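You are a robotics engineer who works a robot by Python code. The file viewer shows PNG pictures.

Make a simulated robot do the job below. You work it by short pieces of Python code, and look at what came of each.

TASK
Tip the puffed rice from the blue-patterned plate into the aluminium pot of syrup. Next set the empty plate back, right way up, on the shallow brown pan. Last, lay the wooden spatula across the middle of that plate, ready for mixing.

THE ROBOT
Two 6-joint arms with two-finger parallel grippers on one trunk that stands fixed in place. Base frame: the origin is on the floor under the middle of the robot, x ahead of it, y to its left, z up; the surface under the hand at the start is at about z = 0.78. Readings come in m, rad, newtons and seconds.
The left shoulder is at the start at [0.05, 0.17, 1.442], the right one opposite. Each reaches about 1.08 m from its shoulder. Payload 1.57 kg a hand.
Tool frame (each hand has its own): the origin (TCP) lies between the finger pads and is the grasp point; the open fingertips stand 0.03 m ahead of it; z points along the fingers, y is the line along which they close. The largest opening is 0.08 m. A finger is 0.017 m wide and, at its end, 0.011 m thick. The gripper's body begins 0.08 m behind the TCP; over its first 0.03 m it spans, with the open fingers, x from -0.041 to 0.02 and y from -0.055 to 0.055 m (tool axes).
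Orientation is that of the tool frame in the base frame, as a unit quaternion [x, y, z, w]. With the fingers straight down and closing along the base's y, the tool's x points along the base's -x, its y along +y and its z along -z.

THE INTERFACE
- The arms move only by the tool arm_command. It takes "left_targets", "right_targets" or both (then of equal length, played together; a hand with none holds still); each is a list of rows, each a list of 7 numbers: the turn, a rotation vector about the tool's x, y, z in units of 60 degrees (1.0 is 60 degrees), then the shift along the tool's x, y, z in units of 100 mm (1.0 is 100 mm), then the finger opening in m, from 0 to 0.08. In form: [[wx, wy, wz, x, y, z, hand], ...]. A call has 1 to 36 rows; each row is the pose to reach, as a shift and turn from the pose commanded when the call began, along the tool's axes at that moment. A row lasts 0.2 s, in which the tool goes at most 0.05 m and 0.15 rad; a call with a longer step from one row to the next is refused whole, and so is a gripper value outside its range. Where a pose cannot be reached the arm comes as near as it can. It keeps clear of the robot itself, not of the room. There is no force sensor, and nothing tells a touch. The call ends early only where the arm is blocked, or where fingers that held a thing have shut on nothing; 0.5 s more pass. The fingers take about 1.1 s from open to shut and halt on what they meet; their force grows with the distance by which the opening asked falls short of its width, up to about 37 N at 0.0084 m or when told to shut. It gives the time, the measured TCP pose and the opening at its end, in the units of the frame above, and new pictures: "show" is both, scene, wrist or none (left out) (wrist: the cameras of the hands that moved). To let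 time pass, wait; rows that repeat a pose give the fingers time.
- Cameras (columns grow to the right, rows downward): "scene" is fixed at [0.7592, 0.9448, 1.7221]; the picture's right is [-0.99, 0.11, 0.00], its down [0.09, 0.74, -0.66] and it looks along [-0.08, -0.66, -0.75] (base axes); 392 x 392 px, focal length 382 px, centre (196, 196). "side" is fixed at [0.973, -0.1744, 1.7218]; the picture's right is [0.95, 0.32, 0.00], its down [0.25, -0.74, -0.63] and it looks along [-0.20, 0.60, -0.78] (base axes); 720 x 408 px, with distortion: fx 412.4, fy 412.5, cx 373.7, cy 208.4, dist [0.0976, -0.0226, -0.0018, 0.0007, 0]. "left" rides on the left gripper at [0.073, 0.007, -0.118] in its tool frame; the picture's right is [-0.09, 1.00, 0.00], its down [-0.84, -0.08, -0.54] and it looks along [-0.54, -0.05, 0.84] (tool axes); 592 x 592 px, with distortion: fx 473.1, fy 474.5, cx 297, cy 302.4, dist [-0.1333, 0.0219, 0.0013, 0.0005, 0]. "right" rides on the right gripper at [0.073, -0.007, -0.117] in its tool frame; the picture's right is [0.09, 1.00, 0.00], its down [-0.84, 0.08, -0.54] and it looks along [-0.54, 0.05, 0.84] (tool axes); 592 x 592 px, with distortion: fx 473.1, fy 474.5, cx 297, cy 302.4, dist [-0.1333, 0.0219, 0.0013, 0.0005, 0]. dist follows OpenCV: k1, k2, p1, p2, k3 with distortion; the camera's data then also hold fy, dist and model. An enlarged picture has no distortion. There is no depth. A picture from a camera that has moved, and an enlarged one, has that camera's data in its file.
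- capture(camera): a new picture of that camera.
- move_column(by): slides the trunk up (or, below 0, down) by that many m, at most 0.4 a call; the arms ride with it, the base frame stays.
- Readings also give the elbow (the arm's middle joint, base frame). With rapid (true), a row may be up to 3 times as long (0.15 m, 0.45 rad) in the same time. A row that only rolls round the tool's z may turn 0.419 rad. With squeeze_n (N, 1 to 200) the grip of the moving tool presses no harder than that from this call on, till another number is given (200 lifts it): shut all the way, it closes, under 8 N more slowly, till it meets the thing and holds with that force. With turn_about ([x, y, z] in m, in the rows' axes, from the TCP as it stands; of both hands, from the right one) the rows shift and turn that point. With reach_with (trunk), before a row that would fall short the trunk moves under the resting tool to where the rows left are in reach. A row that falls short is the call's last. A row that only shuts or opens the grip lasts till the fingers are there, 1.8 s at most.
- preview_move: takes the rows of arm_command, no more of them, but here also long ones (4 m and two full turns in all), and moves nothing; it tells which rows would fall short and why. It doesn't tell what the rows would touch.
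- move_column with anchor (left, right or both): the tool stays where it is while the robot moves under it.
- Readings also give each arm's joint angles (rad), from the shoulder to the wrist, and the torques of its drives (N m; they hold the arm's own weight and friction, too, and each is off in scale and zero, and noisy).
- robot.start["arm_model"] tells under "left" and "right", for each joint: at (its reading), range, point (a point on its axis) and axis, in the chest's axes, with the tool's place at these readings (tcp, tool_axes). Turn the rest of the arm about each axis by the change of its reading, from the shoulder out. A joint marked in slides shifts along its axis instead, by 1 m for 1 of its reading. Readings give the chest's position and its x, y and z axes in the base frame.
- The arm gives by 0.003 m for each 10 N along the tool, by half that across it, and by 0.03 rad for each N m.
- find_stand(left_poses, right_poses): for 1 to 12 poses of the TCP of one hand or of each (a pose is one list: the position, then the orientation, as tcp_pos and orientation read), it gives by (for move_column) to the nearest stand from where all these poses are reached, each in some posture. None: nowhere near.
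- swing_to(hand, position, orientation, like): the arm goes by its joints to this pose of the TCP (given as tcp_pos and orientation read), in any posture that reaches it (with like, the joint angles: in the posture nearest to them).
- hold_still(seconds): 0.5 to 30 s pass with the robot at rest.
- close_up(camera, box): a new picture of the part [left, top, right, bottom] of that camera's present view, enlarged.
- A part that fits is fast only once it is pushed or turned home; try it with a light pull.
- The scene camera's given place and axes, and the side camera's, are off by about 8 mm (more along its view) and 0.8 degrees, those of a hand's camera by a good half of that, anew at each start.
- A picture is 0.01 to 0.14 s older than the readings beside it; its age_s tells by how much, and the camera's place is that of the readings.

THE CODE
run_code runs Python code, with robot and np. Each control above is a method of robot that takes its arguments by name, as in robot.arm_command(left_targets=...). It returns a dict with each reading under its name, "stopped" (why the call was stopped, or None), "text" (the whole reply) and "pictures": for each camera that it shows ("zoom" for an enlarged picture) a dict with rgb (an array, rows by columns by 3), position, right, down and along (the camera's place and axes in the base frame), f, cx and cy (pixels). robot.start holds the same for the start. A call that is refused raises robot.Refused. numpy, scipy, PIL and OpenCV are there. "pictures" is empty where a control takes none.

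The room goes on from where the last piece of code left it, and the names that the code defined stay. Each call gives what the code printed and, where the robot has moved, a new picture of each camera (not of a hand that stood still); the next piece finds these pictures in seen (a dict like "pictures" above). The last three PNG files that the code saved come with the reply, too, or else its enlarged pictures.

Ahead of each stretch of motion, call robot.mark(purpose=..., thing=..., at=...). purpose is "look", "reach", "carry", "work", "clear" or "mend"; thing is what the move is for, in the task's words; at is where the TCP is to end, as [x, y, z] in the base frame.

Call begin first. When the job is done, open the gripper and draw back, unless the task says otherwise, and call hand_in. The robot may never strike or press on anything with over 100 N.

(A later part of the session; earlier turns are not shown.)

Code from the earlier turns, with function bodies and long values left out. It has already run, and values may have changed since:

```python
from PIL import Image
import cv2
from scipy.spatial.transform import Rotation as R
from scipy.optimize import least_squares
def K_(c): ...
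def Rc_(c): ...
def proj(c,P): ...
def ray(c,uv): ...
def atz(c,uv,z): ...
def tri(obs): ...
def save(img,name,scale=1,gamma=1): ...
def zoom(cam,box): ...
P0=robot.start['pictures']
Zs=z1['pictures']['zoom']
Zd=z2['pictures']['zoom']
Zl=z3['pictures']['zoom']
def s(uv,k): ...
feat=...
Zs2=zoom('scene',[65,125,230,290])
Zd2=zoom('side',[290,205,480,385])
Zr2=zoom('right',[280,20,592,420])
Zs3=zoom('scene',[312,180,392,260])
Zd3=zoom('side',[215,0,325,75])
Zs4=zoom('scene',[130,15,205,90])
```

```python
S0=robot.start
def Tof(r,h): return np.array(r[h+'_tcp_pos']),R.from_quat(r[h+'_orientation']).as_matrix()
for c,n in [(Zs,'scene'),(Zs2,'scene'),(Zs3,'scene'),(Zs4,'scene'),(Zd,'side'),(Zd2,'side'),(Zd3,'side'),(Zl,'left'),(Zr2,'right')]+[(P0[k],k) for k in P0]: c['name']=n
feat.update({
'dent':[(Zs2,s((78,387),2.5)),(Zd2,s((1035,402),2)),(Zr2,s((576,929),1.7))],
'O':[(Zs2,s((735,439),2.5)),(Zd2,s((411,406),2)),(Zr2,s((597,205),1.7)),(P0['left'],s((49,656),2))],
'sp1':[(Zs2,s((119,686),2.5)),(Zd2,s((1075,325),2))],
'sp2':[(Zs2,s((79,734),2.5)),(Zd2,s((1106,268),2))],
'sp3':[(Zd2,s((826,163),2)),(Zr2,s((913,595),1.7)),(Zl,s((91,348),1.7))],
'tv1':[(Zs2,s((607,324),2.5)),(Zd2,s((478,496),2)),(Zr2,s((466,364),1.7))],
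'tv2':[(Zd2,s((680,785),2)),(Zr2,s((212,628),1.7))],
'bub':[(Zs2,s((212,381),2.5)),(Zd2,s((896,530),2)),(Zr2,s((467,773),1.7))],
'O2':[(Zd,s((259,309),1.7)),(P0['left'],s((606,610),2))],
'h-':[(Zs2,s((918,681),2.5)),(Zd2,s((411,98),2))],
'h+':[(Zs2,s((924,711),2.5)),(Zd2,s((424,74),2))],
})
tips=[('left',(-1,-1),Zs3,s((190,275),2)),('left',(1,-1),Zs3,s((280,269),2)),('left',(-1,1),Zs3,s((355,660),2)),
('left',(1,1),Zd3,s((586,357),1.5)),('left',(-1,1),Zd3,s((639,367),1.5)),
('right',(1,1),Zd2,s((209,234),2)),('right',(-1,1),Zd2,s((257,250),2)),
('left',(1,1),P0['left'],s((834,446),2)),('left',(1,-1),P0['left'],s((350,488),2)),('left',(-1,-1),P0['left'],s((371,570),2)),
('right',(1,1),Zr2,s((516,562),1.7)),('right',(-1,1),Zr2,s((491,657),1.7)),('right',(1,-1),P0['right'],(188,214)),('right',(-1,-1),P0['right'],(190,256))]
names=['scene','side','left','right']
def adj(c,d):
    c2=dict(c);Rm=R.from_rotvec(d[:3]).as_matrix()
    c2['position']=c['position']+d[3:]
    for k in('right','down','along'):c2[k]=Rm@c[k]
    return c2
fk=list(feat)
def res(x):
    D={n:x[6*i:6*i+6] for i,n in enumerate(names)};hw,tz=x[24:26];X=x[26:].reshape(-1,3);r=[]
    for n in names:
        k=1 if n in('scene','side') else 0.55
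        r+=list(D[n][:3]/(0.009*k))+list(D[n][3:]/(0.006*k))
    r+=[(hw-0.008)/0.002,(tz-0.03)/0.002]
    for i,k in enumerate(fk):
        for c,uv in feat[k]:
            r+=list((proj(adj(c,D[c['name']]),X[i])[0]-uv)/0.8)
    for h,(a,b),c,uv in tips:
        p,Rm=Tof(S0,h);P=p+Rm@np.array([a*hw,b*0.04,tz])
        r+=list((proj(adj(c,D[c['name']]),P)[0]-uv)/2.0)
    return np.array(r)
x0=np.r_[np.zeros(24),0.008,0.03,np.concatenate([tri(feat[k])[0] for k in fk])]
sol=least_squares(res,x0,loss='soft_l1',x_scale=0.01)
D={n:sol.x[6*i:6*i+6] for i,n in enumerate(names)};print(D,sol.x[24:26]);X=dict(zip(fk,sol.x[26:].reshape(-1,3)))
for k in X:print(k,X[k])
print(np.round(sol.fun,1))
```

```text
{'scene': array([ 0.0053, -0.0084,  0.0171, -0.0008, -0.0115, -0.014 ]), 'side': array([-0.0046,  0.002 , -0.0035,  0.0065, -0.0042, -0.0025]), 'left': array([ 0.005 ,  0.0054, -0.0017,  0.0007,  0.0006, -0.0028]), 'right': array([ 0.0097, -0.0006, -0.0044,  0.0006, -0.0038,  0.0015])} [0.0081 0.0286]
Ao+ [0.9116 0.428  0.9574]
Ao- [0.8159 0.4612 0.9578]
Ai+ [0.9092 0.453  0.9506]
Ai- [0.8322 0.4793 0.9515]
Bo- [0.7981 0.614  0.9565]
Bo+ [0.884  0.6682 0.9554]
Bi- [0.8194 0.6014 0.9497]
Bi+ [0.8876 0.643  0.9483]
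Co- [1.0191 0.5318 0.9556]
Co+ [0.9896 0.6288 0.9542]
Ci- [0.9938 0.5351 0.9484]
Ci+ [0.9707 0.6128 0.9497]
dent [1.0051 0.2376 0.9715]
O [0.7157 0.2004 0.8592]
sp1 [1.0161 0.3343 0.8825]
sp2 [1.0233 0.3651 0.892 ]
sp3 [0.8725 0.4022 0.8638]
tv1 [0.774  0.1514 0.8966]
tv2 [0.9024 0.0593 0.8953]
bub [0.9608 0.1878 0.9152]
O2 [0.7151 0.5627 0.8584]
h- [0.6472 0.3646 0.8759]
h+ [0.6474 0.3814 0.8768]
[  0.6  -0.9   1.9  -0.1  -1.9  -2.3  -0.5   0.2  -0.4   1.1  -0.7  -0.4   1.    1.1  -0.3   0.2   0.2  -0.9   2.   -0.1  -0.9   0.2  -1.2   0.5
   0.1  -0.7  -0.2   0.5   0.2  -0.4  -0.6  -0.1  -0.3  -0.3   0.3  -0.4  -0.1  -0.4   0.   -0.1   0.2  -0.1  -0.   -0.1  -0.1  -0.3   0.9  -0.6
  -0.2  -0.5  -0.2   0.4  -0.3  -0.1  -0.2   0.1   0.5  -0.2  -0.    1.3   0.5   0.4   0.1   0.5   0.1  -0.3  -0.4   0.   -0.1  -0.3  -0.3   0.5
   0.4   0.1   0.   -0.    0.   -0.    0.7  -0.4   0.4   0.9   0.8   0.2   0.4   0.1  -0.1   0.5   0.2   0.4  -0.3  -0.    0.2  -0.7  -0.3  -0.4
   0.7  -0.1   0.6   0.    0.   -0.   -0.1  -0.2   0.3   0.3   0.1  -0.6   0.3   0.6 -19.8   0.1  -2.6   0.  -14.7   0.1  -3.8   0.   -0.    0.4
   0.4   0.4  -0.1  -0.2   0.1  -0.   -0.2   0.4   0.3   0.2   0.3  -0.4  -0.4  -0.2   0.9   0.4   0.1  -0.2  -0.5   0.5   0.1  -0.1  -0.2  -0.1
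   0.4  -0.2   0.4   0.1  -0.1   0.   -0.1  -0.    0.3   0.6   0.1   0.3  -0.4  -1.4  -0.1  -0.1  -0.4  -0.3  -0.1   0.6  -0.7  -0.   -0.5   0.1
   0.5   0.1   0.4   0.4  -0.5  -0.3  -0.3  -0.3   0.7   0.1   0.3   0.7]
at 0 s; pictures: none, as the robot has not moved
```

```python
for k in('sp1','sp2'):feat.pop(k,None)
feat['sp4']=[(Zs2,s((79,734),2.5)),(Zd2,s((1075,325),2))]
feat['sp5']=[(Zs2,s((48,809),2.5)),(Zd2,s((1106,268),2))]
feat['ctr']=[(P0['scene'],s((799,1056),3)),(P0['left'],s((699,326),2)),(Zd,s((78,259),1.7))]
feat['estop']=[(P0['scene'],s((911,750),3)),(P0['side'],s((387,817),2.2))]
feat['led']=[(P0['scene'],s((894,699),3)),(P0['side'],s((345,886),2.2))]
fk=list(feat)
x0=np.r_[np.zeros(24),0.008,0.03,np.concatenate([tri(feat[k])[0] for k in fk])]
sol=least_squares(res,x0,loss='cauchy',f_scale=2,x_scale=0.01)
D={n:sol.x[6*i:6*i+6] for i,n in enumerate(names)};print(D,sol.x[24:26]);X=dict(zip(fk,sol.x[26:].reshape(-1,3)))
for k in X:print(k,X[k],[np.round(np.linalg.norm(proj(adj(c,D[c['name']]),X[k])[0]-uv),1) for c,uv in feat[k]])
```

```text
{'scene': array([ 0.0063, -0.0066,  0.0164,  0.001 , -0.0114, -0.0133]), 'side': array([-0.0055,  0.001 , -0.0031,  0.0065, -0.0042, -0.001 ]), 'left': array([ 0.0058,  0.0055, -0.0012,  0.0007,  0.0004, -0.0028]), 'right': array([ 0.0093, -0.0008, -0.0043,  0.0005, -0.0038,  0.0015])} [0.0081 0.0287]
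Ao+ [0.912  0.4284 0.9569] [np.float64(0.5), np.float64(0.3), np.float64(0.4)]
Ao- [0.8162 0.4615 0.9573] [np.float64(0.4), np.float64(0.4), np.float64(0.3)]
Ai+ [0.9096 0.4534 0.9501] [np.float64(0.2), np.float64(0.0), np.float64(0.1)]
Ai- [0.8325 0.4796 0.9511] [np.float64(0.3), np.float64(0.8), np.float64(0.5)]
Bo- [0.7984 0.6144 0.9561] [np.float64(0.3), np.float64(0.2), np.float64(0.2)]
Bo+ [0.8843 0.6687 0.955 ] [np.float64(0.5), np.float64(1.0), np.float64(0.5)]
Bi- [0.8197 0.6018 0.9493] [np.float64(0.4), np.float64(0.3), np.float64(0.3)]
Bi+ [0.8879 0.6435 0.9479] [np.float64(0.2), np.float64(0.4), np.float64(0.3)]
Co- [1.0195 0.5323 0.9553] [np.float64(0.2), np.float64(0.2)]
Co+ [0.99   0.6293 0.9538] [np.float64(0.6), np.float64(0.8), np.float64(0.6)]
Ci- [0.9942 0.5355 0.948 ] [np.float64(0.2), np.float64(0.5), np.float64(0.4)]
Ci+ [0.9711 0.6133 0.9493] [np.float64(0.3), np.float64(0.5), np.float64(0.4)]
dent [1.0056 0.2379 0.9708] [np.float64(0.3), np.float64(0.2), np.float64(0.1)]
O [0.7158 0.2004 0.8584] [np.float64(0.4), np.float64(0.2), np.float64(0.5), np.float64(0.4)]
sp3 [0.8729 0.4025 0.8631] [np.float64(0.3), np.float64(0.6), np.float64(0.3)]
tv1 [0.7742 0.1515 0.8957] [np.float64(0.2), np.float64(0.3), np.float64(0.2)]
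tv2 [0.903  0.0593 0.8943] [np.float64(0.4), np.float64(0.4)]
bub [0.9613 0.188  0.9143] [np.float64(0.5), np.float64(0.2), np.float64(0.5)]
O2 [0.7153 0.5631 0.8577] [np.float64(0.2), np.float64(0.2)]
h- [0.6471 0.3647 0.875 ] [np.float64(0.2), np.float64(0.2)]
h+ [0.6473 0.3815 0.876 ] [np.float64(0.2), np.float64(0.2)]
sp4 [1.0196 0.3469 0.8628] [np.float64(0.1), np.float64(0.1)]
sp5 [1.0286 0.3849 0.8634] [np.float64(0.1), np.float64(0.1)]
ctr [0.5706 0.6323 0.7822] [np.float64(0.6), np.float64(0.1), np.float64(0.2)]
estop [0.2045 0.0492 0.2791] [np.float64(0.2), np.float64(0.2)]
led [ 0.2023 -0.0482  0.2713] [np.float64(0.0), np.float64(0.0)]
at 0 s; pictures: none, as the robot has not moved
```

```python
def C(c,n=None):
    n=n or c['name']; return adj(c,D[n])
def fitcirc(obs,x0):
    def f(x):
        r=[]
        for c,pts in obs:
            Q=atz(c,pts,x[2]);r+=list(np.hypot(Q[:,0]-x[0],Q[:,1]-x[1])-x[3])
        return np.array(r)
    so=least_squares(f,x0);return so.x,np.abs(so.fun).max()
plate=fitcirc([(C(Zs),s([(510,104),(700,155),(837,400),(790,585),(620,762),(400,815),(200,755),(76,520),(150,293),(320,153)],2.5)),
 (C(Zd),s([(570,105),(334,270),(856,315),(610,487),(420,425),(780,440),(760,165)],1.7)),
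 (C(Zl),s([(510,291),(100,560),(907,545),(200,385),(800,375),(200,735),(830,702)],1.7))],[0.9,0.55,0.96,0.13])
print('plate',plate)
pot=fitcirc([(C(Zs2),s([(355,148),(561,300),(65,350),(270,504),(180,195),(480,435)],2.5)),
 (C(Zd2),s([(785,182),(535,395),(1047,415),(800,647)],2)),
 (C(Zr2),s([(620,489),(848,670),(301,750),(530,940),(400,570)],1.7))],[0.9,0.2,0.97,0.11])
print('pot',pot)
potin=fitcirc([(C(Zs2),s([(355,166),(540,300),(88,350),(275,490)],2.5)),
 (C(Zd2),s([(785,203),(556,395),(1022,415),(800,622)],2)),
 (C(Zr2),s([(615,514),(828,670),(325,750),(530,922)],1.7))],[0.9,0.2,0.97,0.11])
print('potin',potin)
pc=plate[0]
for k in X:
    if k[0] in 'ABC': print(k,np.hypot(*(X[k][:2]-pc[:2])),X[k][2])
print('rice',fitcirc([(C(Zs),s([(490,262),(718,420),(193,500),(400,695),(620,620),(285,335),(650,298),(240,620)],2.5)),(C(Zd),s([(427,270),(778,290),(600,415),(580,163)],1.7)),(C(Zl),s([(288,520),(785,540),(560,735),(520,370)],1.7))],[0.9,0.55,0.94,0.08]))
print('spat scene',atz(C(Zs2),s([(918,681),(924,711),(690,689),(690,731),(490,686),(530,762),(330,691),(300,715)],2.5),0.874))
print('spat side',atz(C(Zd2),s([(411,98),(424,74),(590,123),(575,151),(750,158),(675,196),(870,194)],2),0.874))
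print('spat left',atz(C(P0['left']),s([(328,868),(355,876),(384,860),(298,780),(350,760)],2),0.867))
print('bottle cap',tri([(C(P0['scene']),s((731,1088),3)),(C(P0['side']),s((797,266),2.2))]))
print('grill',tri([(C(P0['scene']),s((95,772),3)),(C(P0['side']),s((1140,720),2.2))]),tri([(C(P0['scene']),s((172,414),3)),(C(P0['side']),s((1140,720),2.2))]))
print(robot.preview_move(left_targets=[[0,0,0,0,0,2.0,0.08]])['text'])
print(robot.preview_move(left_targets=[[0,0,0,0,0,0.3,0.08]])['text'])
print(robot.preview_move(left_targets=[[0,0,0,0,0,2.0,0.08]],right_targets=[[0,0,0,0,0,2.0,0.08]])['text'])
print(robot.preview_move(left_targets=[[0,-1,0,0,0,2.0,0.08]])['text'])
```

```text
plate (array([0.899 , 0.5486, 0.9568, 0.1302]), np.float64(0.0023648115718913065))
pot (array([0.9034, 0.2061, 0.9732, 0.11  ]), np.float64(0.0016891937375917293))
potin (array([0.9031, 0.2069, 0.9715, 0.1005]), np.float64(0.0017116757537097571))
Ao+ 0.1209112024417343 0.9569073969999098
Ao- 0.12020993532409623 0.9573375856848146
Ai+ 0.09581492715903181 0.9501274559073718
Ai- 0.09588232686931597 0.9510681070626856
Bo- 0.12024444546042104 0.9560737204441548
Bo+ 0.1210173035876398 0.9550218440568283
Bi- 0.09555446998311282 0.9492654218247738
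Bi+ 0.09556597587802423 0.9478723705756493
Co- 0.12160833083260685 0.9552588163365228
Co+ 0.12163105477850769 0.9538416111508015
Ci- 0.09609940079145453 0.9479754304991012
Ci+ 0.09687772523520251 0.9493168678837751
rice (array([0.902 , 0.5583, 0.9484, 0.0863]), np.float64(0.008846268480578373))
spat scene [[0.6472 0.364  0.874 ]
 [0.6468 0.3801 0.874 ]
 [0.7484 0.358  0.874 ]
 [0.75   0.3801 0.874 ]
 [0.8367 0.3474 0.874 ]
 [0.82   0.389  0.874 ]
 [0.9074 0.3429 0.874 ]
 [0.9202 0.3544 0.874 ]]
spat side [[0.6464 0.3654 0.874 ]
 [0.6467 0.3829 0.874 ]
 [0.7455 0.3805 0.874 ]
 [0.7441 0.3606 0.874 ]
 [0.8347 0.3858 0.874 ]
 [0.8042 0.3502 0.874 ]
 [0.9015 0.3838 0.874 ]]
spat left [[0.9129 0.3419 0.867 ]
 [0.9228 0.3599 0.867 ]
 [0.9076 0.3854 0.867 ]
 [0.8258 0.3436 0.867 ]
 [0.811  0.384  0.867 ]]
bottle cap (array([0.6499, 0.7013, 0.9507]), [np.float64(0.001382797631316852), np.float64(0.0013827976313168342)])
grill (array([1.173 , 0.305 , 0.7797]), [np.float64(0.0016740112272624133), np.float64(0.001674011227262256)]) (array([1.0779, 0.1433, 1.0767]), [np.float64(0.0326100435599147), np.float64(0.032610043559914745)])
left hand would fall short: row 1 (row 1: the arm can't take that pose from this posture; short by 0.199 m and 0.0 rad; the last pose is in reach with the trunk moved by -0.2 m; with reach_with the robot looks for a place from which the rows are in reach)
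left hand would fall short: row 1 (row 1: the arm can't take that pose from this posture; short by 0.03 m and 0.0 rad; no clear posture reaches the last pose from here; with reach_with the robot looks for a place from which the rows are in reach)
left hand would fall short: row 1 (row 1: the arm can't take that pose from this posture; short by 0.199 m and 0.0 rad; the last pose is in reach with the trunk moved by -0.2 m; with reach_with the robot looks for a place from which the rows are in reach)
right hand would fall short: row 1 (row 1: the arm can't take that pose from this posture; short by 0.199 m and 0.0 rad; the last pose is in reach with the trunk moved by -0.2 m; with reach_with the robot looks for a place from which the rows are in reach)
left hand would fall short: row 1 (row 1: the arm can't take that pose from this posture; short by 0.2 m and 1.03 rad; no clear posture reaches the last pose from here; with reach_with the robot looks for a place from which the rows are in reach)
at 0 s; pictures: scene, side
```

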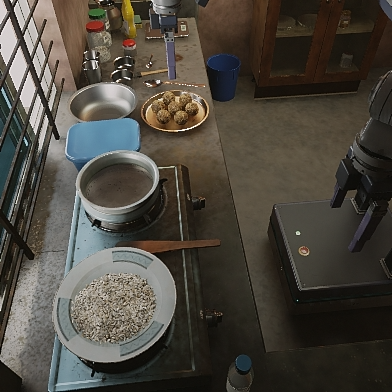

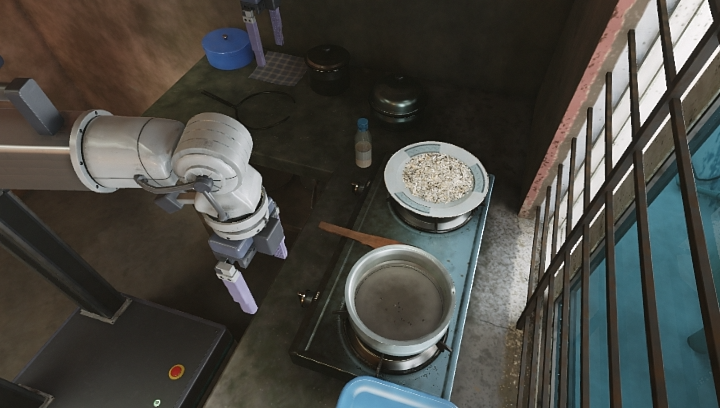

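```python
LT=0.22
SH={'left':np.array([0.05,0.17]),'right':np.array([0.05,-0.17])}
RB=np.array([[0,0,1.],[0,1,0],[-1,0,0]])
def rot(ax,a): return R.from_euler(ax,a).as_matrix()
def FK(h,az,r,q5,q6,q7,H):
    Rm=rot('z',az)@rot('x',-q5)@rot('y',-q6)@RB@rot('z',-q7)
    W=np.r_[SH[h]+r*np.array([np.cos(az),np.sin(az)]),H]
    return W+LT*Rm[:,2],Rm
def rows_from(cur,poses,w):
    p0,R0=cur;w=np.broadcast_to(w,(len(poses),))
    return [list(map(float,np.r_[R.from_matrix(R0.T@Rm).as_rotvec()/np.radians(60),R0.T@(p-p0)/0.1,wi])) for (p,Rm),wi in zip(poses,w)]
def steps(cur,poses):
    a=[cur]+list(poses)
    return max(np.linalg.norm(a[i+1][0]-a[i][0]) for i in range(len(poses))),max(R.from_matrix(a[i][1].T@a[i+1][1]).magnitude() for i in range(len(poses)))
def ease(n): t=np.arange(1,n+1)/n; return t*t*(3-2*t)
def show(r):
    for k in('t','stopped','left_tcp_pos','left_orientation','left_width','left_joint angles','left_joint torques','right_tcp_pos','chest position'): print(k,r.get(k))
H=1.442
qL0=np.array([0.7573,0.5906,0,-np.pi/2,-0.7573]); qR0=np.array([0.3058,0.7232,0,-np.pi/2,-0.3058])
print(FK('left',*qL0,H),FK('right',*qR0,H))
PC=np.array([0.899,0.5486]);POT=np.array([0.9033,0.2065])
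azP=np.arctan2(*(PC-SH['left'])[::-1]);rP=np.linalg.norm(PC-SH['left']);al=np.radians(14.5)
rG=rP-0.13-LT*np.cos(al);print(azP,rP,rG)
qL1=np.array([azP,rG-0.09,0,-al,-np.pi/2]); qR1=np.array([0.05,0.42,0,-np.pi/2,-0.05])
e=ease(20)
pl=[FK('left',*(qL0+(qL1-qL0)*u),H) for u in e];pr=[FK('right',*(qR0+(qR1-qR0)*u),H) for u in e]
cl=FK('left',*qL0,H);cr=FK('right',*qR0,H)
print(steps(cl,pl),steps(cr,pr),pl[-1],pr[-1][0])
rl=rows_from(cl,pl,0.08-0.04*e);rr=rows_from(cr,pr,0.08)
print(robot.preview_move(left_targets=rl,right_targets=rr)['text'])
```

```text
(array([0.4792, 0.5757, 1.222 ]), array([[-1.,  0.,  0.],
       [-0.,  1.,  0.],
       [-0.,  0., -1.]])) (array([0.7396, 0.0477, 1.222 ]), array([[-1., -0.,  0.],
       [ 0.,  1.,  0.],
       [-0.,  0., -1.]]))
0.41946949572252507 0.9295907486630877 0.586598267779904
(np.float64(0.024257163023187978), 0.12865871871990112) (np.float64(0.025255784430031694), 4.2456613141635615e-18) (array([0.6981, 0.459 , 1.3869]), array([[-0.4073,  0.2287,  0.8842],
       [ 0.9133,  0.102 ,  0.3943],
       [-0.    ,  0.9681, -0.2504]])) [ 0.4695 -0.149   1.222 ]
every row is in reach
at 0 s; pictures: scene, side
```

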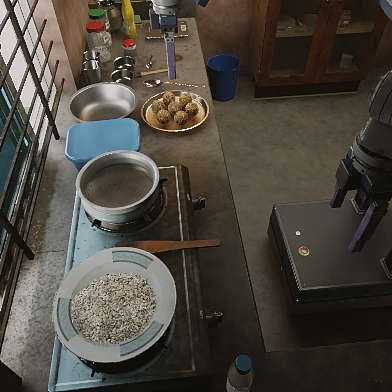

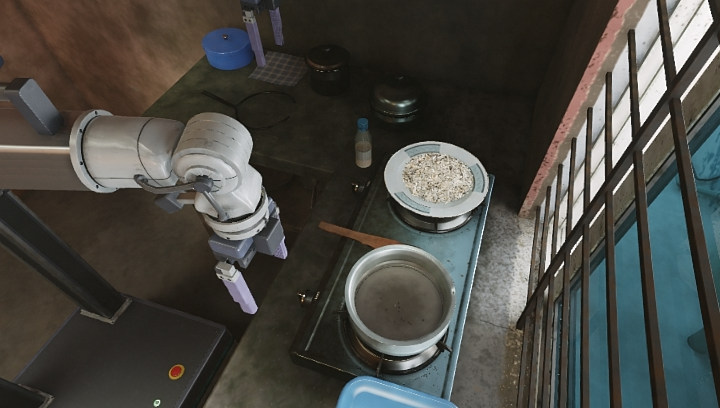

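```python
print('edge',atz(C(P0['scene']),s([(650,372),(700,610),(585,55)],3),0.782))
G=FK('left',azP,rG,0,-al,-np.pi/2,1.011)[0]
robot.mark(purpose='reach',thing='blue-patterned plate',at=[float(v) for v in G])
r=robot.arm_command(left_targets=rl,right_targets=rr);show(r)
cl=pl[-1];cr=pr[-1];print(cl[0],R.from_matrix(cl[1]).as_quat())
```

```text
edge [[ 0.5723 -0.236   0.782 ]
 [ 0.5728  0.1669  0.782 ]
 [ 0.5682 -1.1572  0.782 ]]
t 5.1
stopped None
left_tcp_pos [0.6989, 0.4594, 1.3849]
left_orientation [0.429, 0.664, 0.513, 0.334]
left_width 0.0419
left_joint angles [0.419, 0.0, 0.049, 0.049, -0.005, -0.253, -1.562]
left_joint torques [-0.45, 0.04, -0.15, -0.25, -0.1, 0.89, 0.02]
right_tcp_pos [0.4691, -0.148, 1.2208]
chest position [0.0002, 0.0006, 1.442]
[0.6981 0.459  1.3869] [0.4304 0.6633 0.5135 0.3333]
at 5 s; pictures: scene, right, left, side
```

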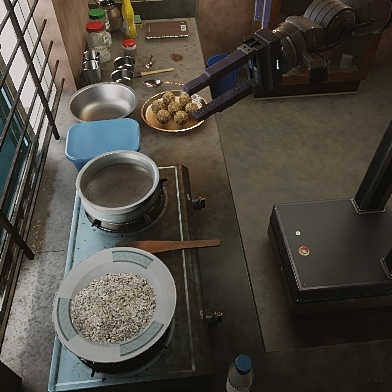

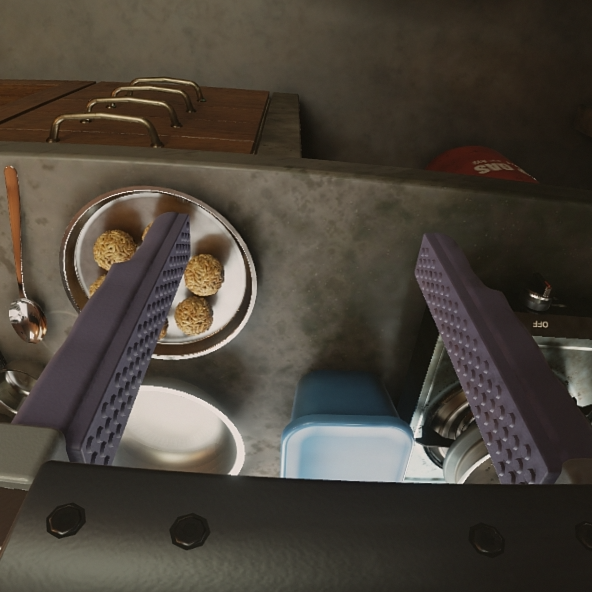

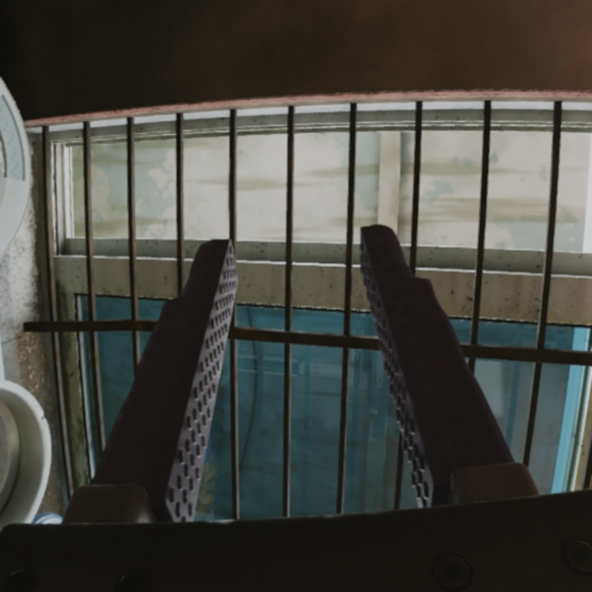

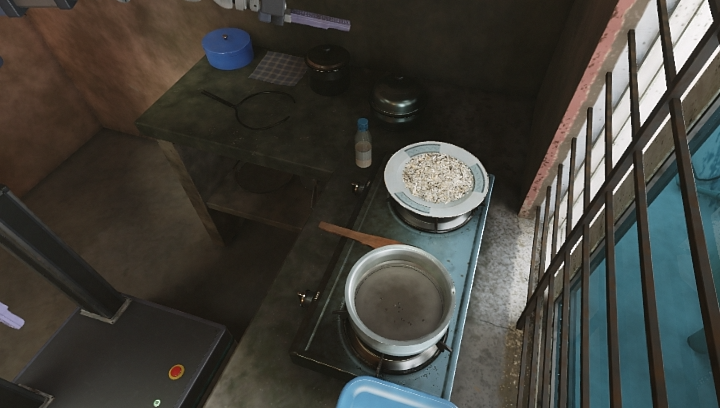

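```python
r=robot.move_column(by=-0.4);show(r);print(r['text'])
H-=0.4
def HC(c,r,h='left'):
    p0,R0=Tof(S0,h);p,Rm=Tof(r,h);d=D[h];M=Rm@R0.T
    return adj(c,np.r_[M@d[:3],M@d[3:]])
r1=robot.capture(camera='left');L1=HC(r1['pictures']['left'],r)
save(L1['rgb'],'a.png',2,0.5)
```

```text
t 10.1
stopped None
left_tcp_pos [0.6981, 0.4589, 0.9864]
left_orientation [0.43, 0.663, 0.514, 0.334]
left_width 0.0419
left_joint angles [0.419, 0.0, 0.049, 0.049, -0.012, -0.251, -1.559]
left_joint torques [-0.41, 0.04, -0.17, -0.24, -0.07, 0.83, 0.02]
right_tcp_pos [0.4705, -0.1502, 0.8222]
chest position [-0.0001, 0.0007, 1.0422]
t: 10.1
left_tcp_pos: [0.6981, 0.4589, 0.9864]
left_orientation: [0.43, 0.663, 0.514, 0.334]
left_width: 0.0419
left_joint angles: [0.419, 0.0, 0.049, 0.049, -0.012, -0.251, -1.559]
left_joint torques: [-0.41, 0.04, -0.17, -0.24, -0.07, 0.83, 0.02]
left_elbow: [0.4119, 0.3312, 1.043]
right_tcp_pos: [0.4705, -0.1502, 0.8222]
right_orientation: [0.0, 1.0, -0.001, -0.001]
right_width: 0.0799
right_joint angles: [-0.051, 0.0, 0.002, 0.017, -0.002, -1.571, 0.051]
right_joint torques: [0.32, 0.08, 0.22, 0.25, 0.02, -0.03, -0.02]
right_elbow: [0.3686, -0.1548, 1.0425]
trunk travel left (down, up): [-0.547, 0.423]
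chest position: [-0.0001, 0.0007, 1.0422]
chest axes: [[1.0, 0.0, -0.0002], [0.0, 1.0, -0.0003], [0.0002, 0.0003, 1.0]]
at 10 s; pictures: scene, right, left, side, a.png
```

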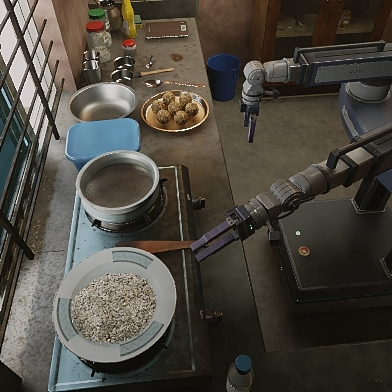

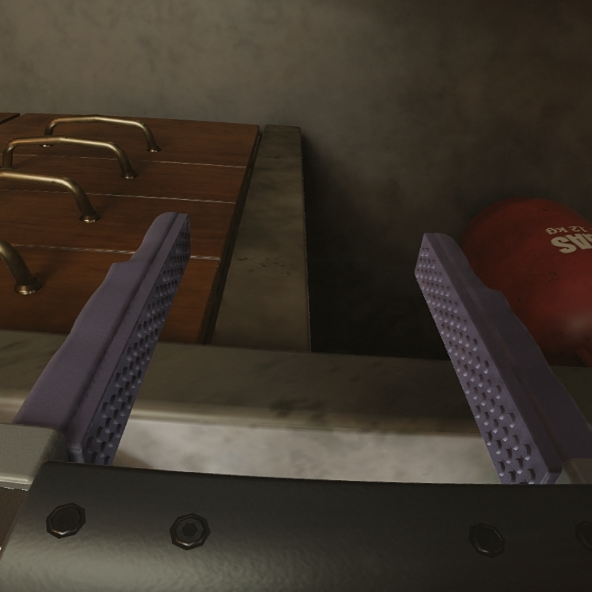

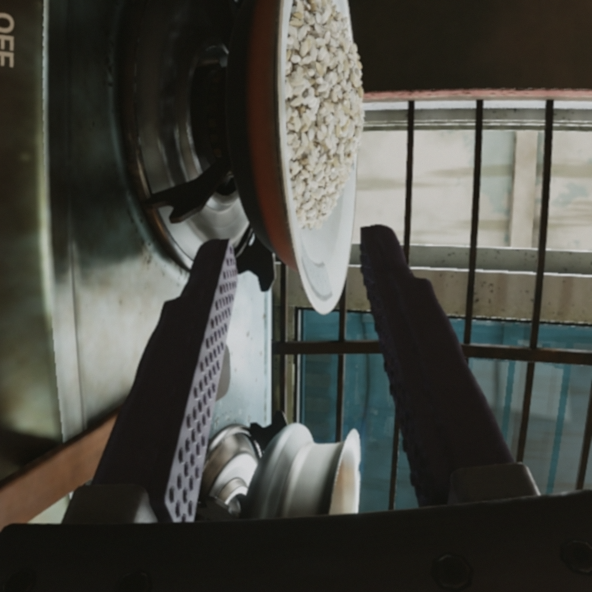

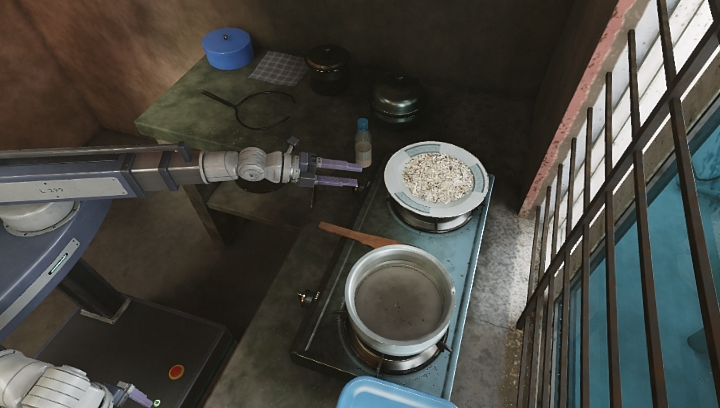

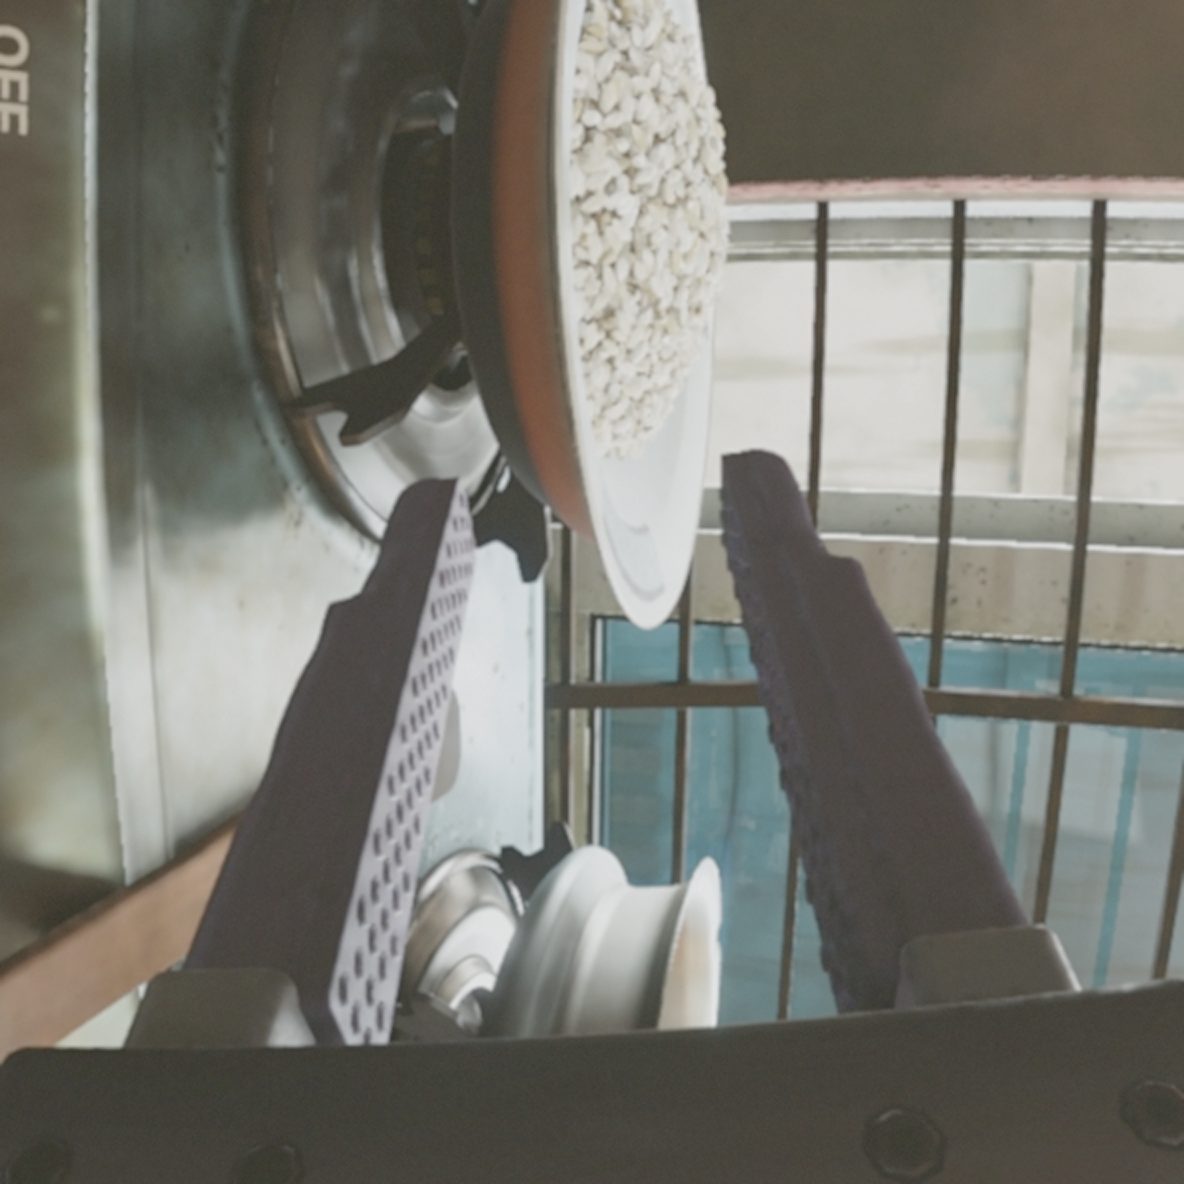

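```python
def circ(c,rad,z,n=180):
    t=np.linspace(0,2*np.pi,n);return np.c_[c[0]+rad*np.cos(t),c[1]+rad*np.sin(t),np.full(n,z)]
def overlay(c,sets,name,k=2,gamma=0.5,rot90=0):
    a=(255*(c['rgb']/255.)**gamma).astype(np.uint8);a=cv2.resize(a,None,fx=k,fy=k,interpolation=cv2.INTER_CUBIC)
    for P,col in sets:
        P=np.atleast_2d(P);Q=(P-c['position'])@Rc_(c).T;ok=(Q[:,2]>0.02)&(np.hypot(Q[:,0],Q[:,1])<1.2*Q[:,2])
        if ok.any():
            for u in proj(c,P[ok]): cv2.circle(a,tuple(int(round(v)) for v in (u+0.5)*k-0.5),1,col,-1)
    Image.fromarray(np.rot90(a,rot90)).save(name)
obsP=[(C(Zs),s([(510,104),(700,155),(837,400),(790,585),(620,762),(400,815),(200,755),(76,520),(150,293),(320,153)],2.5)),
 (C(Zd),s([(570,105),(334,270),(856,315),(610,487),(420,425),(780,440),(760,165)],1.7)),
 (C(Zl),s([(510,291),(100,560),(907,545),(200,385),(800,375),(200,735),(830,702)],1.7))]
print(L1['position'])
Z=HC(zoom('left',[130,0,470,340]),r)
overlay(Z,[(circ(PC,0.13,0.957),(255,0,0)),(circ(PC,0.095,0.949),(0,255,0)),(circ(PC,0.105,0.94),(0,255,255)),(circ(PC,0.08,0.897),(255,255,0))],'a.png',2,rot90=1)
overlay(L1,[(circ(PC,0.13,0.957),(255,0,0)),(circ(POT,0.11,0.973),(255,0,0))],'b.png',2,rot90=1)
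```

```text
[0.568  0.4805 1.0225]
at 10 s; pictures: a.png, b.png
```

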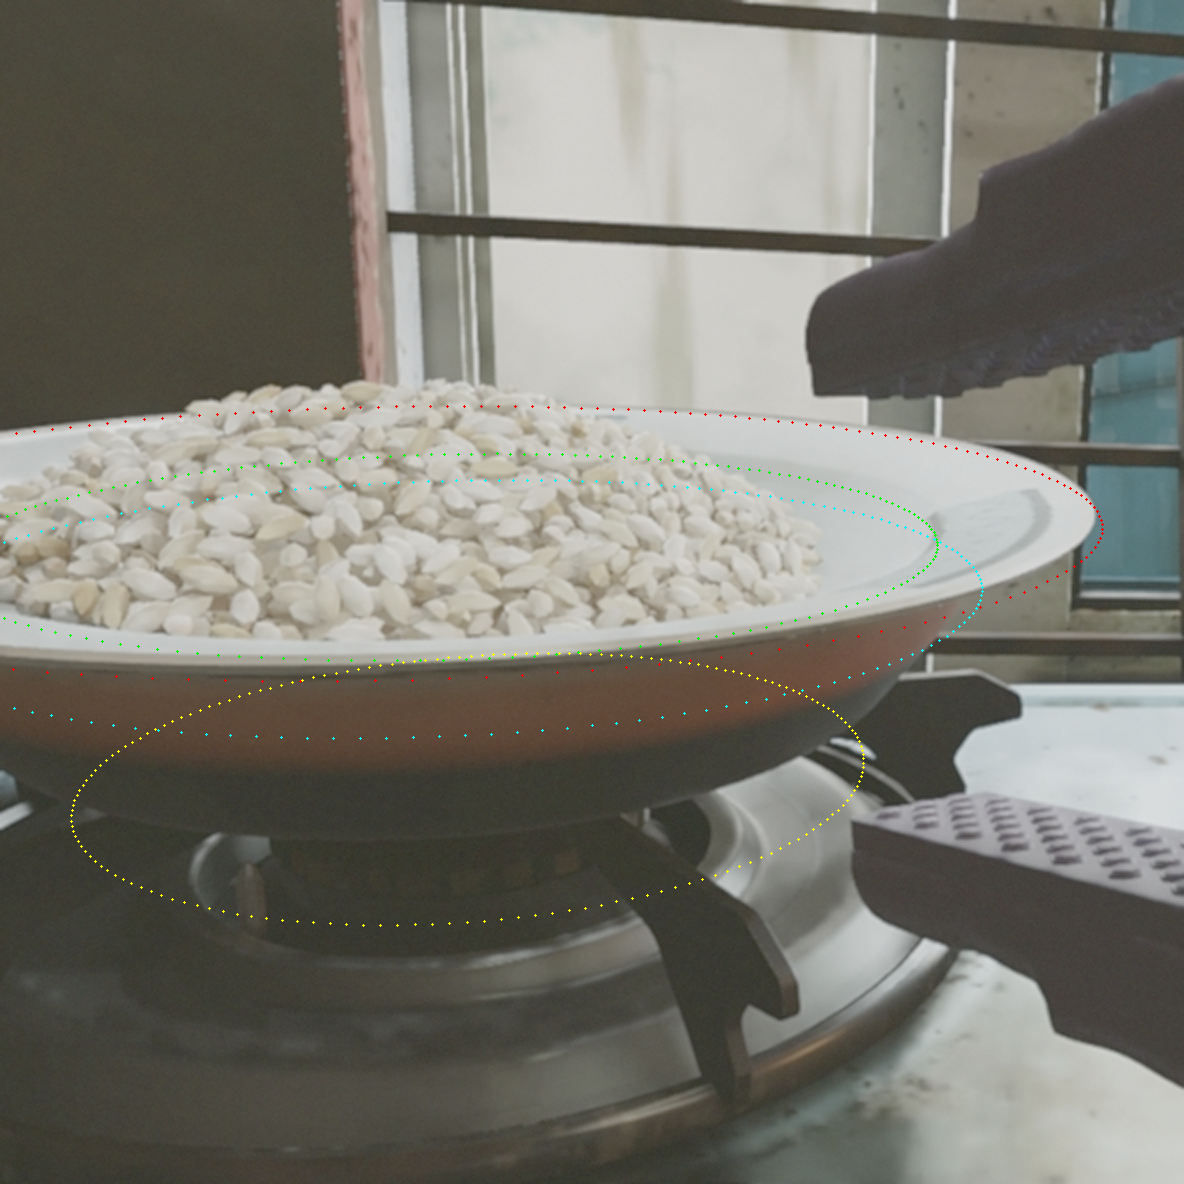

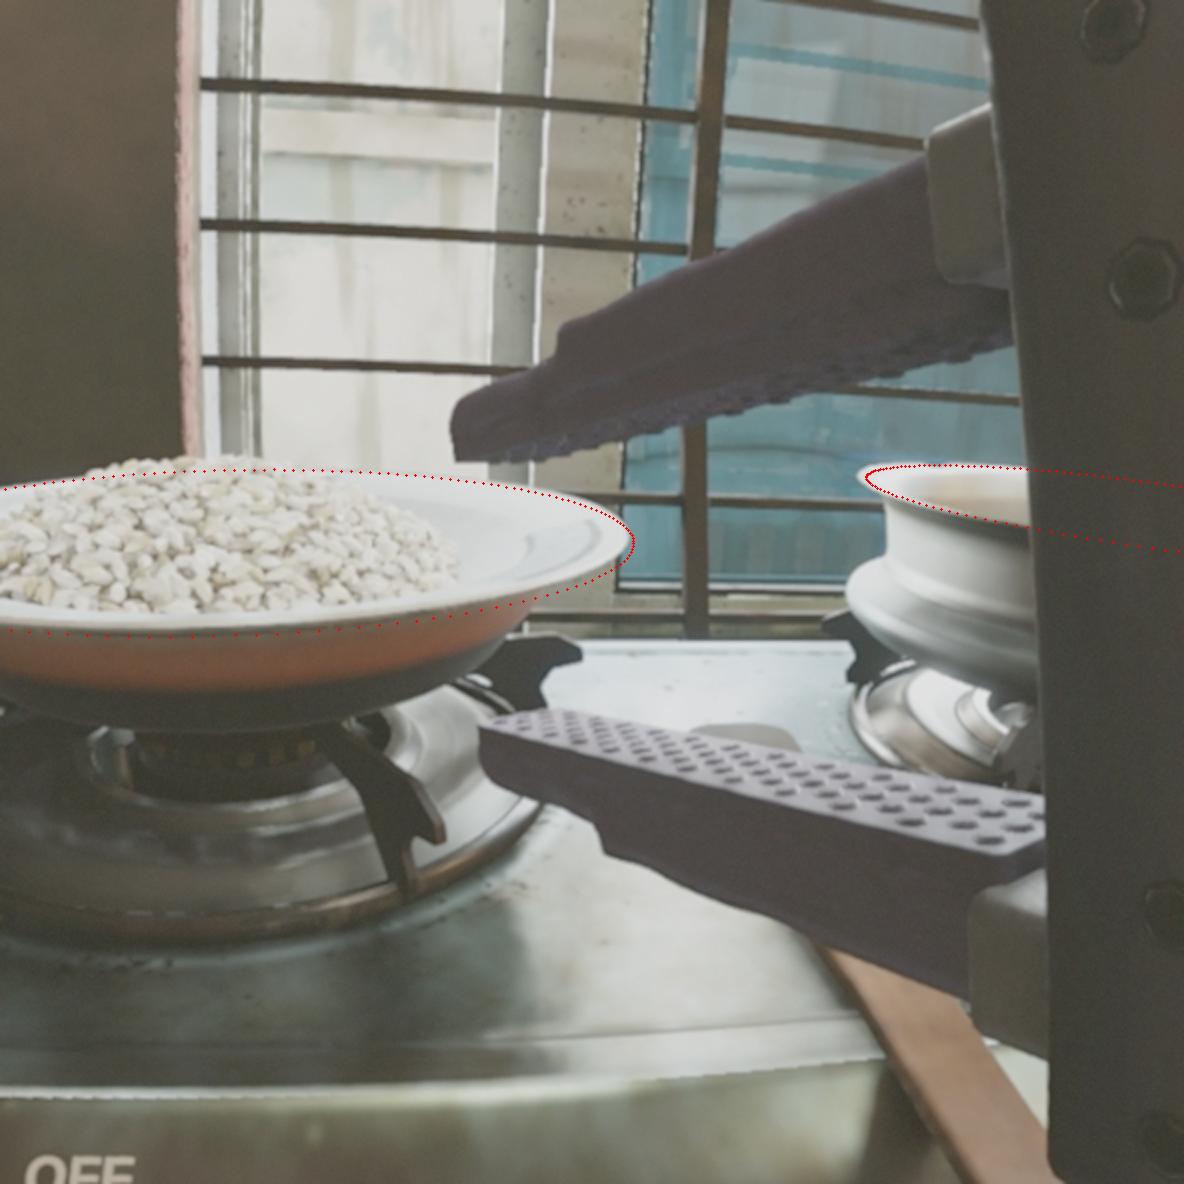

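```python
Z1=Z;r_1=r
r=robot.move_column(by=-0.026);show(r);H-=0.026
L2raw=robot.capture(camera='left')['pictures']['left'];L2=HC(L2raw,r)
Z2=HC(zoom('left',[170,0,510,340]),r);Z2b=HC(zoom('left',[290,215,400,325]),r);r_2=r
overlay(Z2,[],'a.png',2,rot90=1);overlay(Z2b,[],'b.png',2,rot90=1)
```

```text
t 11.1
stopped None
left_tcp_pos [0.6983, 0.4598, 0.9603]
left_orientation [0.429, 0.663, 0.515, 0.333]
left_width 0.0419
left_joint angles [0.419, 0.0, 0.049, 0.049, -0.009, -0.25, -1.562]
left_joint torques [0.14, 0.05, 0.2, 0.16, -0.01, 0.82, -0.02]
right_tcp_pos [0.4702, -0.1492, 0.7951]
chest position [0.0, 0.0015, 1.0151]
at 11 s; pictures: scene, right, left, side, a.png, b.png
```

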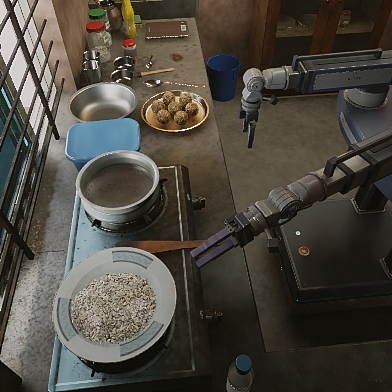

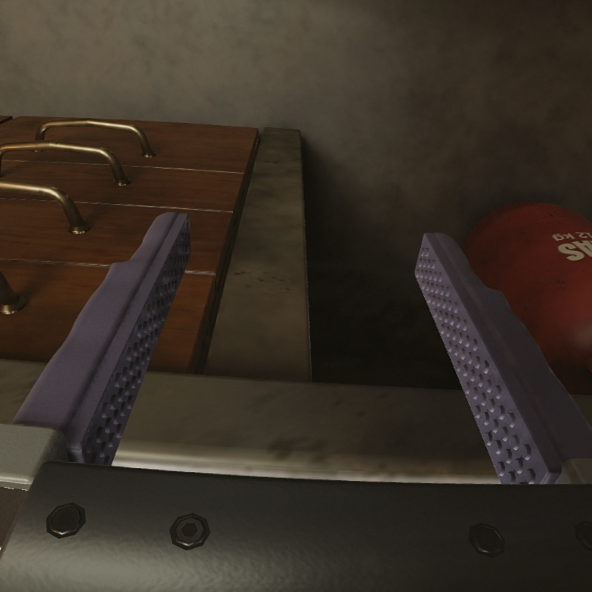

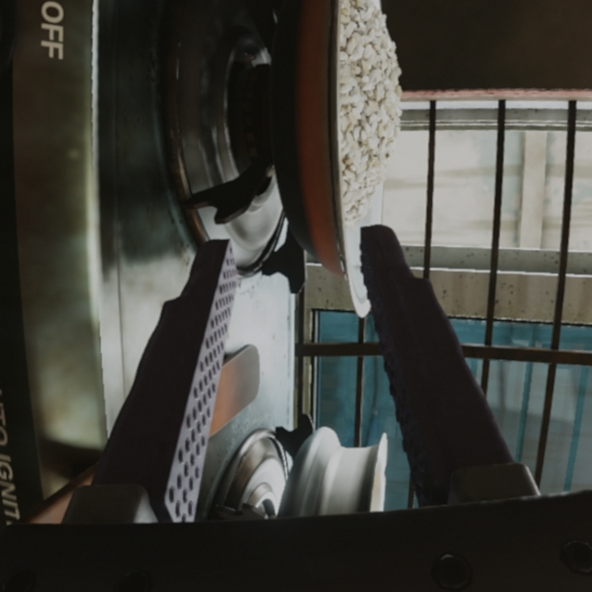

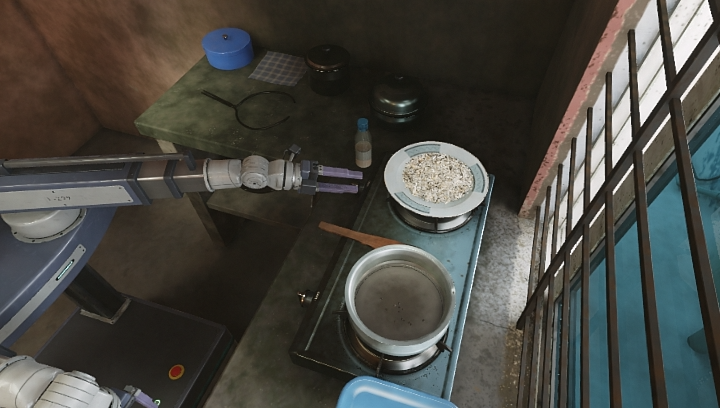

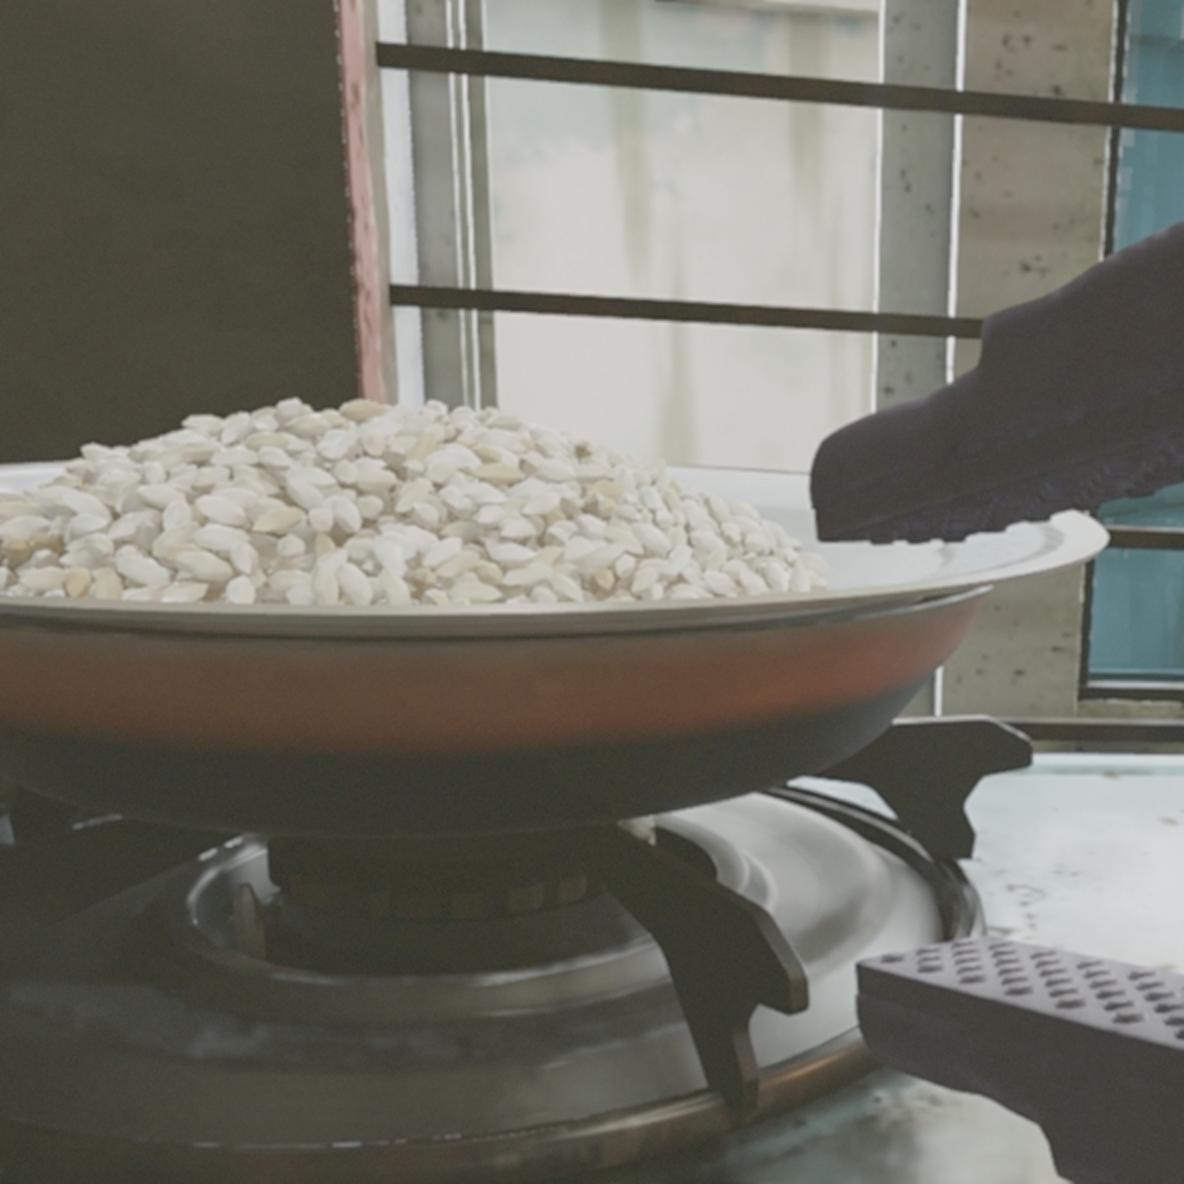

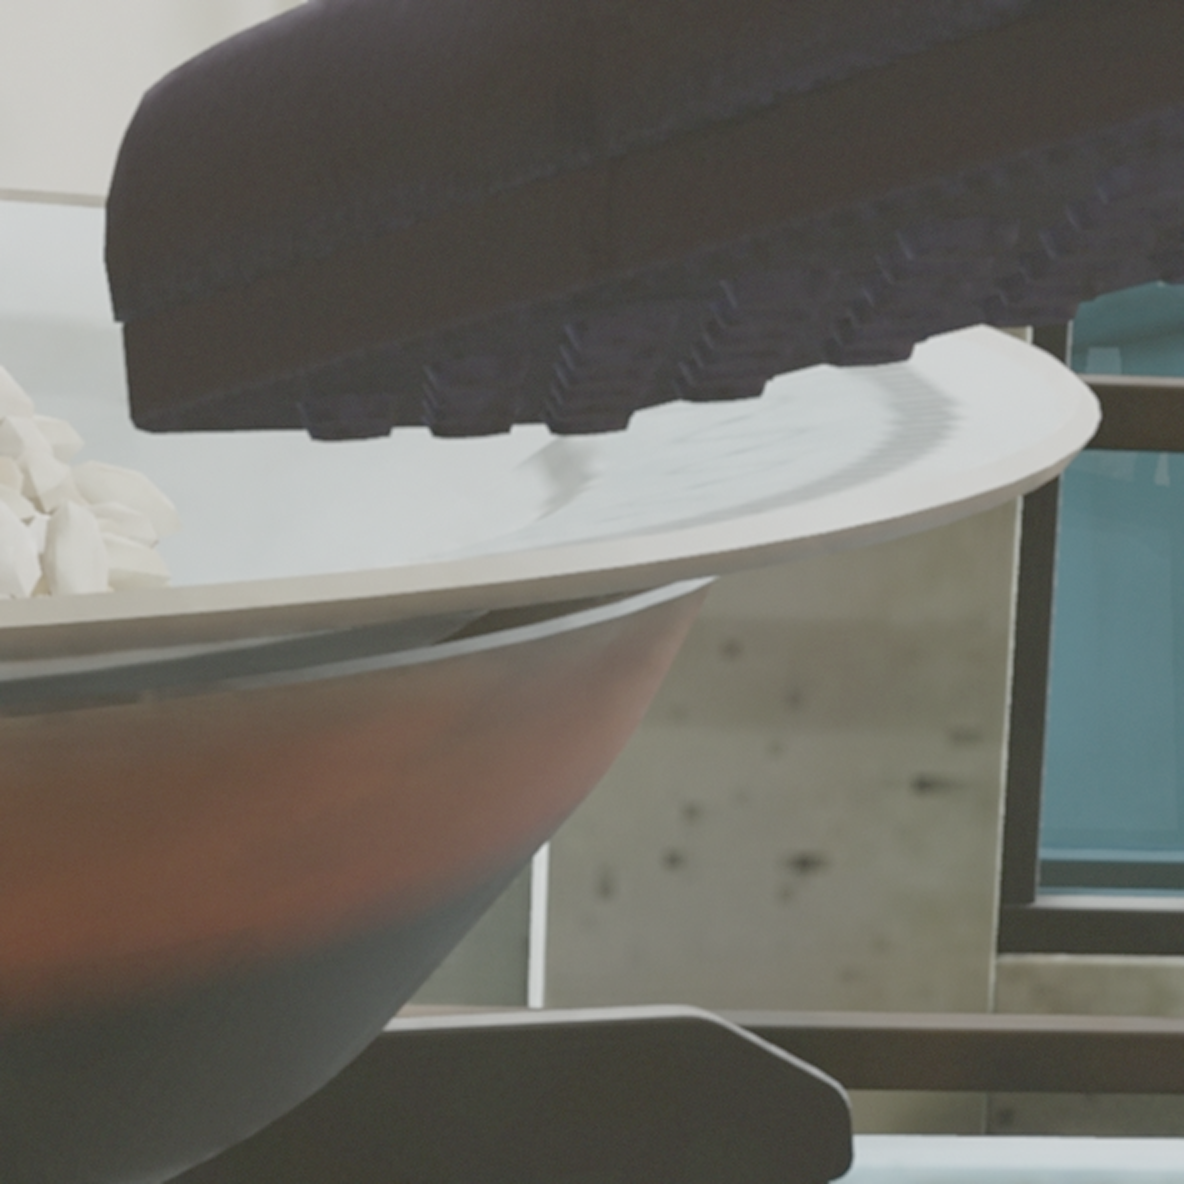

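```python
def unrot(pts,k=2,W=1184):
    p=np.atleast_2d(np.array(pts,float));return s(np.c_[W-1-p[:,1],p[:,0]],k)
def tang(c,uv,cen):
    out=[]
    for v in ray(c,uv):
        t=np.dot(cen-c['position'][:2],v[:2])/np.dot(v[:2],v[:2]);P=c['position']+t*v
        out.append((np.linalg.norm(P[:2]-cen),P[2]))
    return np.array(out)
print(tang(Z2b,unrot([(1101,415),(720,573),(640,720),(540,850),(385,1030),(170,1180)]),PC))
def oncyl(c,uv,cen,rad,near=True):
    out=[]
    for v in ray(c,uv):
        o=c['position'][:2]-cen;a=v[:2]@v[:2];b=2*o@v[:2];cc=o@o-rad**2
        t=(-b+(-1 if near else 1)*np.sqrt(b*b-4*a*cc))/(2*a);out.append(c['position']+t*v)
    return np.array(out)
print('rim',oncyl(Z2,unrot([(20,604),(300,611),(600,610),(820,597),(1000,578)]),PC,0.129))
print('rim far',oncyl(Z2,unrot([(20,464),(740,470)]),PC,0.129,False))
print('pan',oncyl(Z2,unrot([(20,628),(300,640),(600,638),(820,620)]),PC,0.105))
Zs5=zoom('scene',[150,225,240,315]);Zd5=zoom('side',[300,150,420,215]);Zs5['name']='scene';Zd5['name']='side'
def tipspts(r,h='left'):
    p,Rm=Tof(r,h);w=r[h+'_width']/2
    return np.array([p+Rm@np.array([a*0.0081,b*w,0.0287]) for a in(1,-1) for b in(1,-1)])
overlay(C(Zs5),[(tipspts(r),(255,0,0)),(circ(PC,0.13,0.958),(255,0,0))],'a.png',2.5)
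overlay(C(Zd5),[(tipspts(r),(255,0,0)),(circ(PC,0.13,0.958),(255,0,0))],'b.png',2)
overlay(Z2,[(tipspts(r),(255,0,0)),(circ(PC,0.13,0.959),(255,0,0)),(circ(PC,0.106,0.949),(0,255,255))],'c.png',2,rot90=1)
```

```text
[[0.1283 0.9601]
 [0.1048 0.9476]
 [0.1001 0.9376]
 [0.0939 0.9284]
 [0.0841 0.9152]
 [0.0701 0.9036]]
rim [[0.774  0.5804 0.9587]
 [0.77   0.5461 0.9595]
 [0.7758 0.5102 0.9597]
 [0.7891 0.4811 0.9601]
 [0.8135 0.452  0.9601]]
rim far [[0.956  0.6643 0.9581]
 [1.0201 0.5042 0.9582]]
pan [[0.8052 0.5958 0.9495]
 [0.7941 0.5541 0.9509]
 [0.8    0.5136 0.9511]
 [0.8187 0.481  0.9514]]
at 11 s; pictures: a.png, b.png, c.png
```

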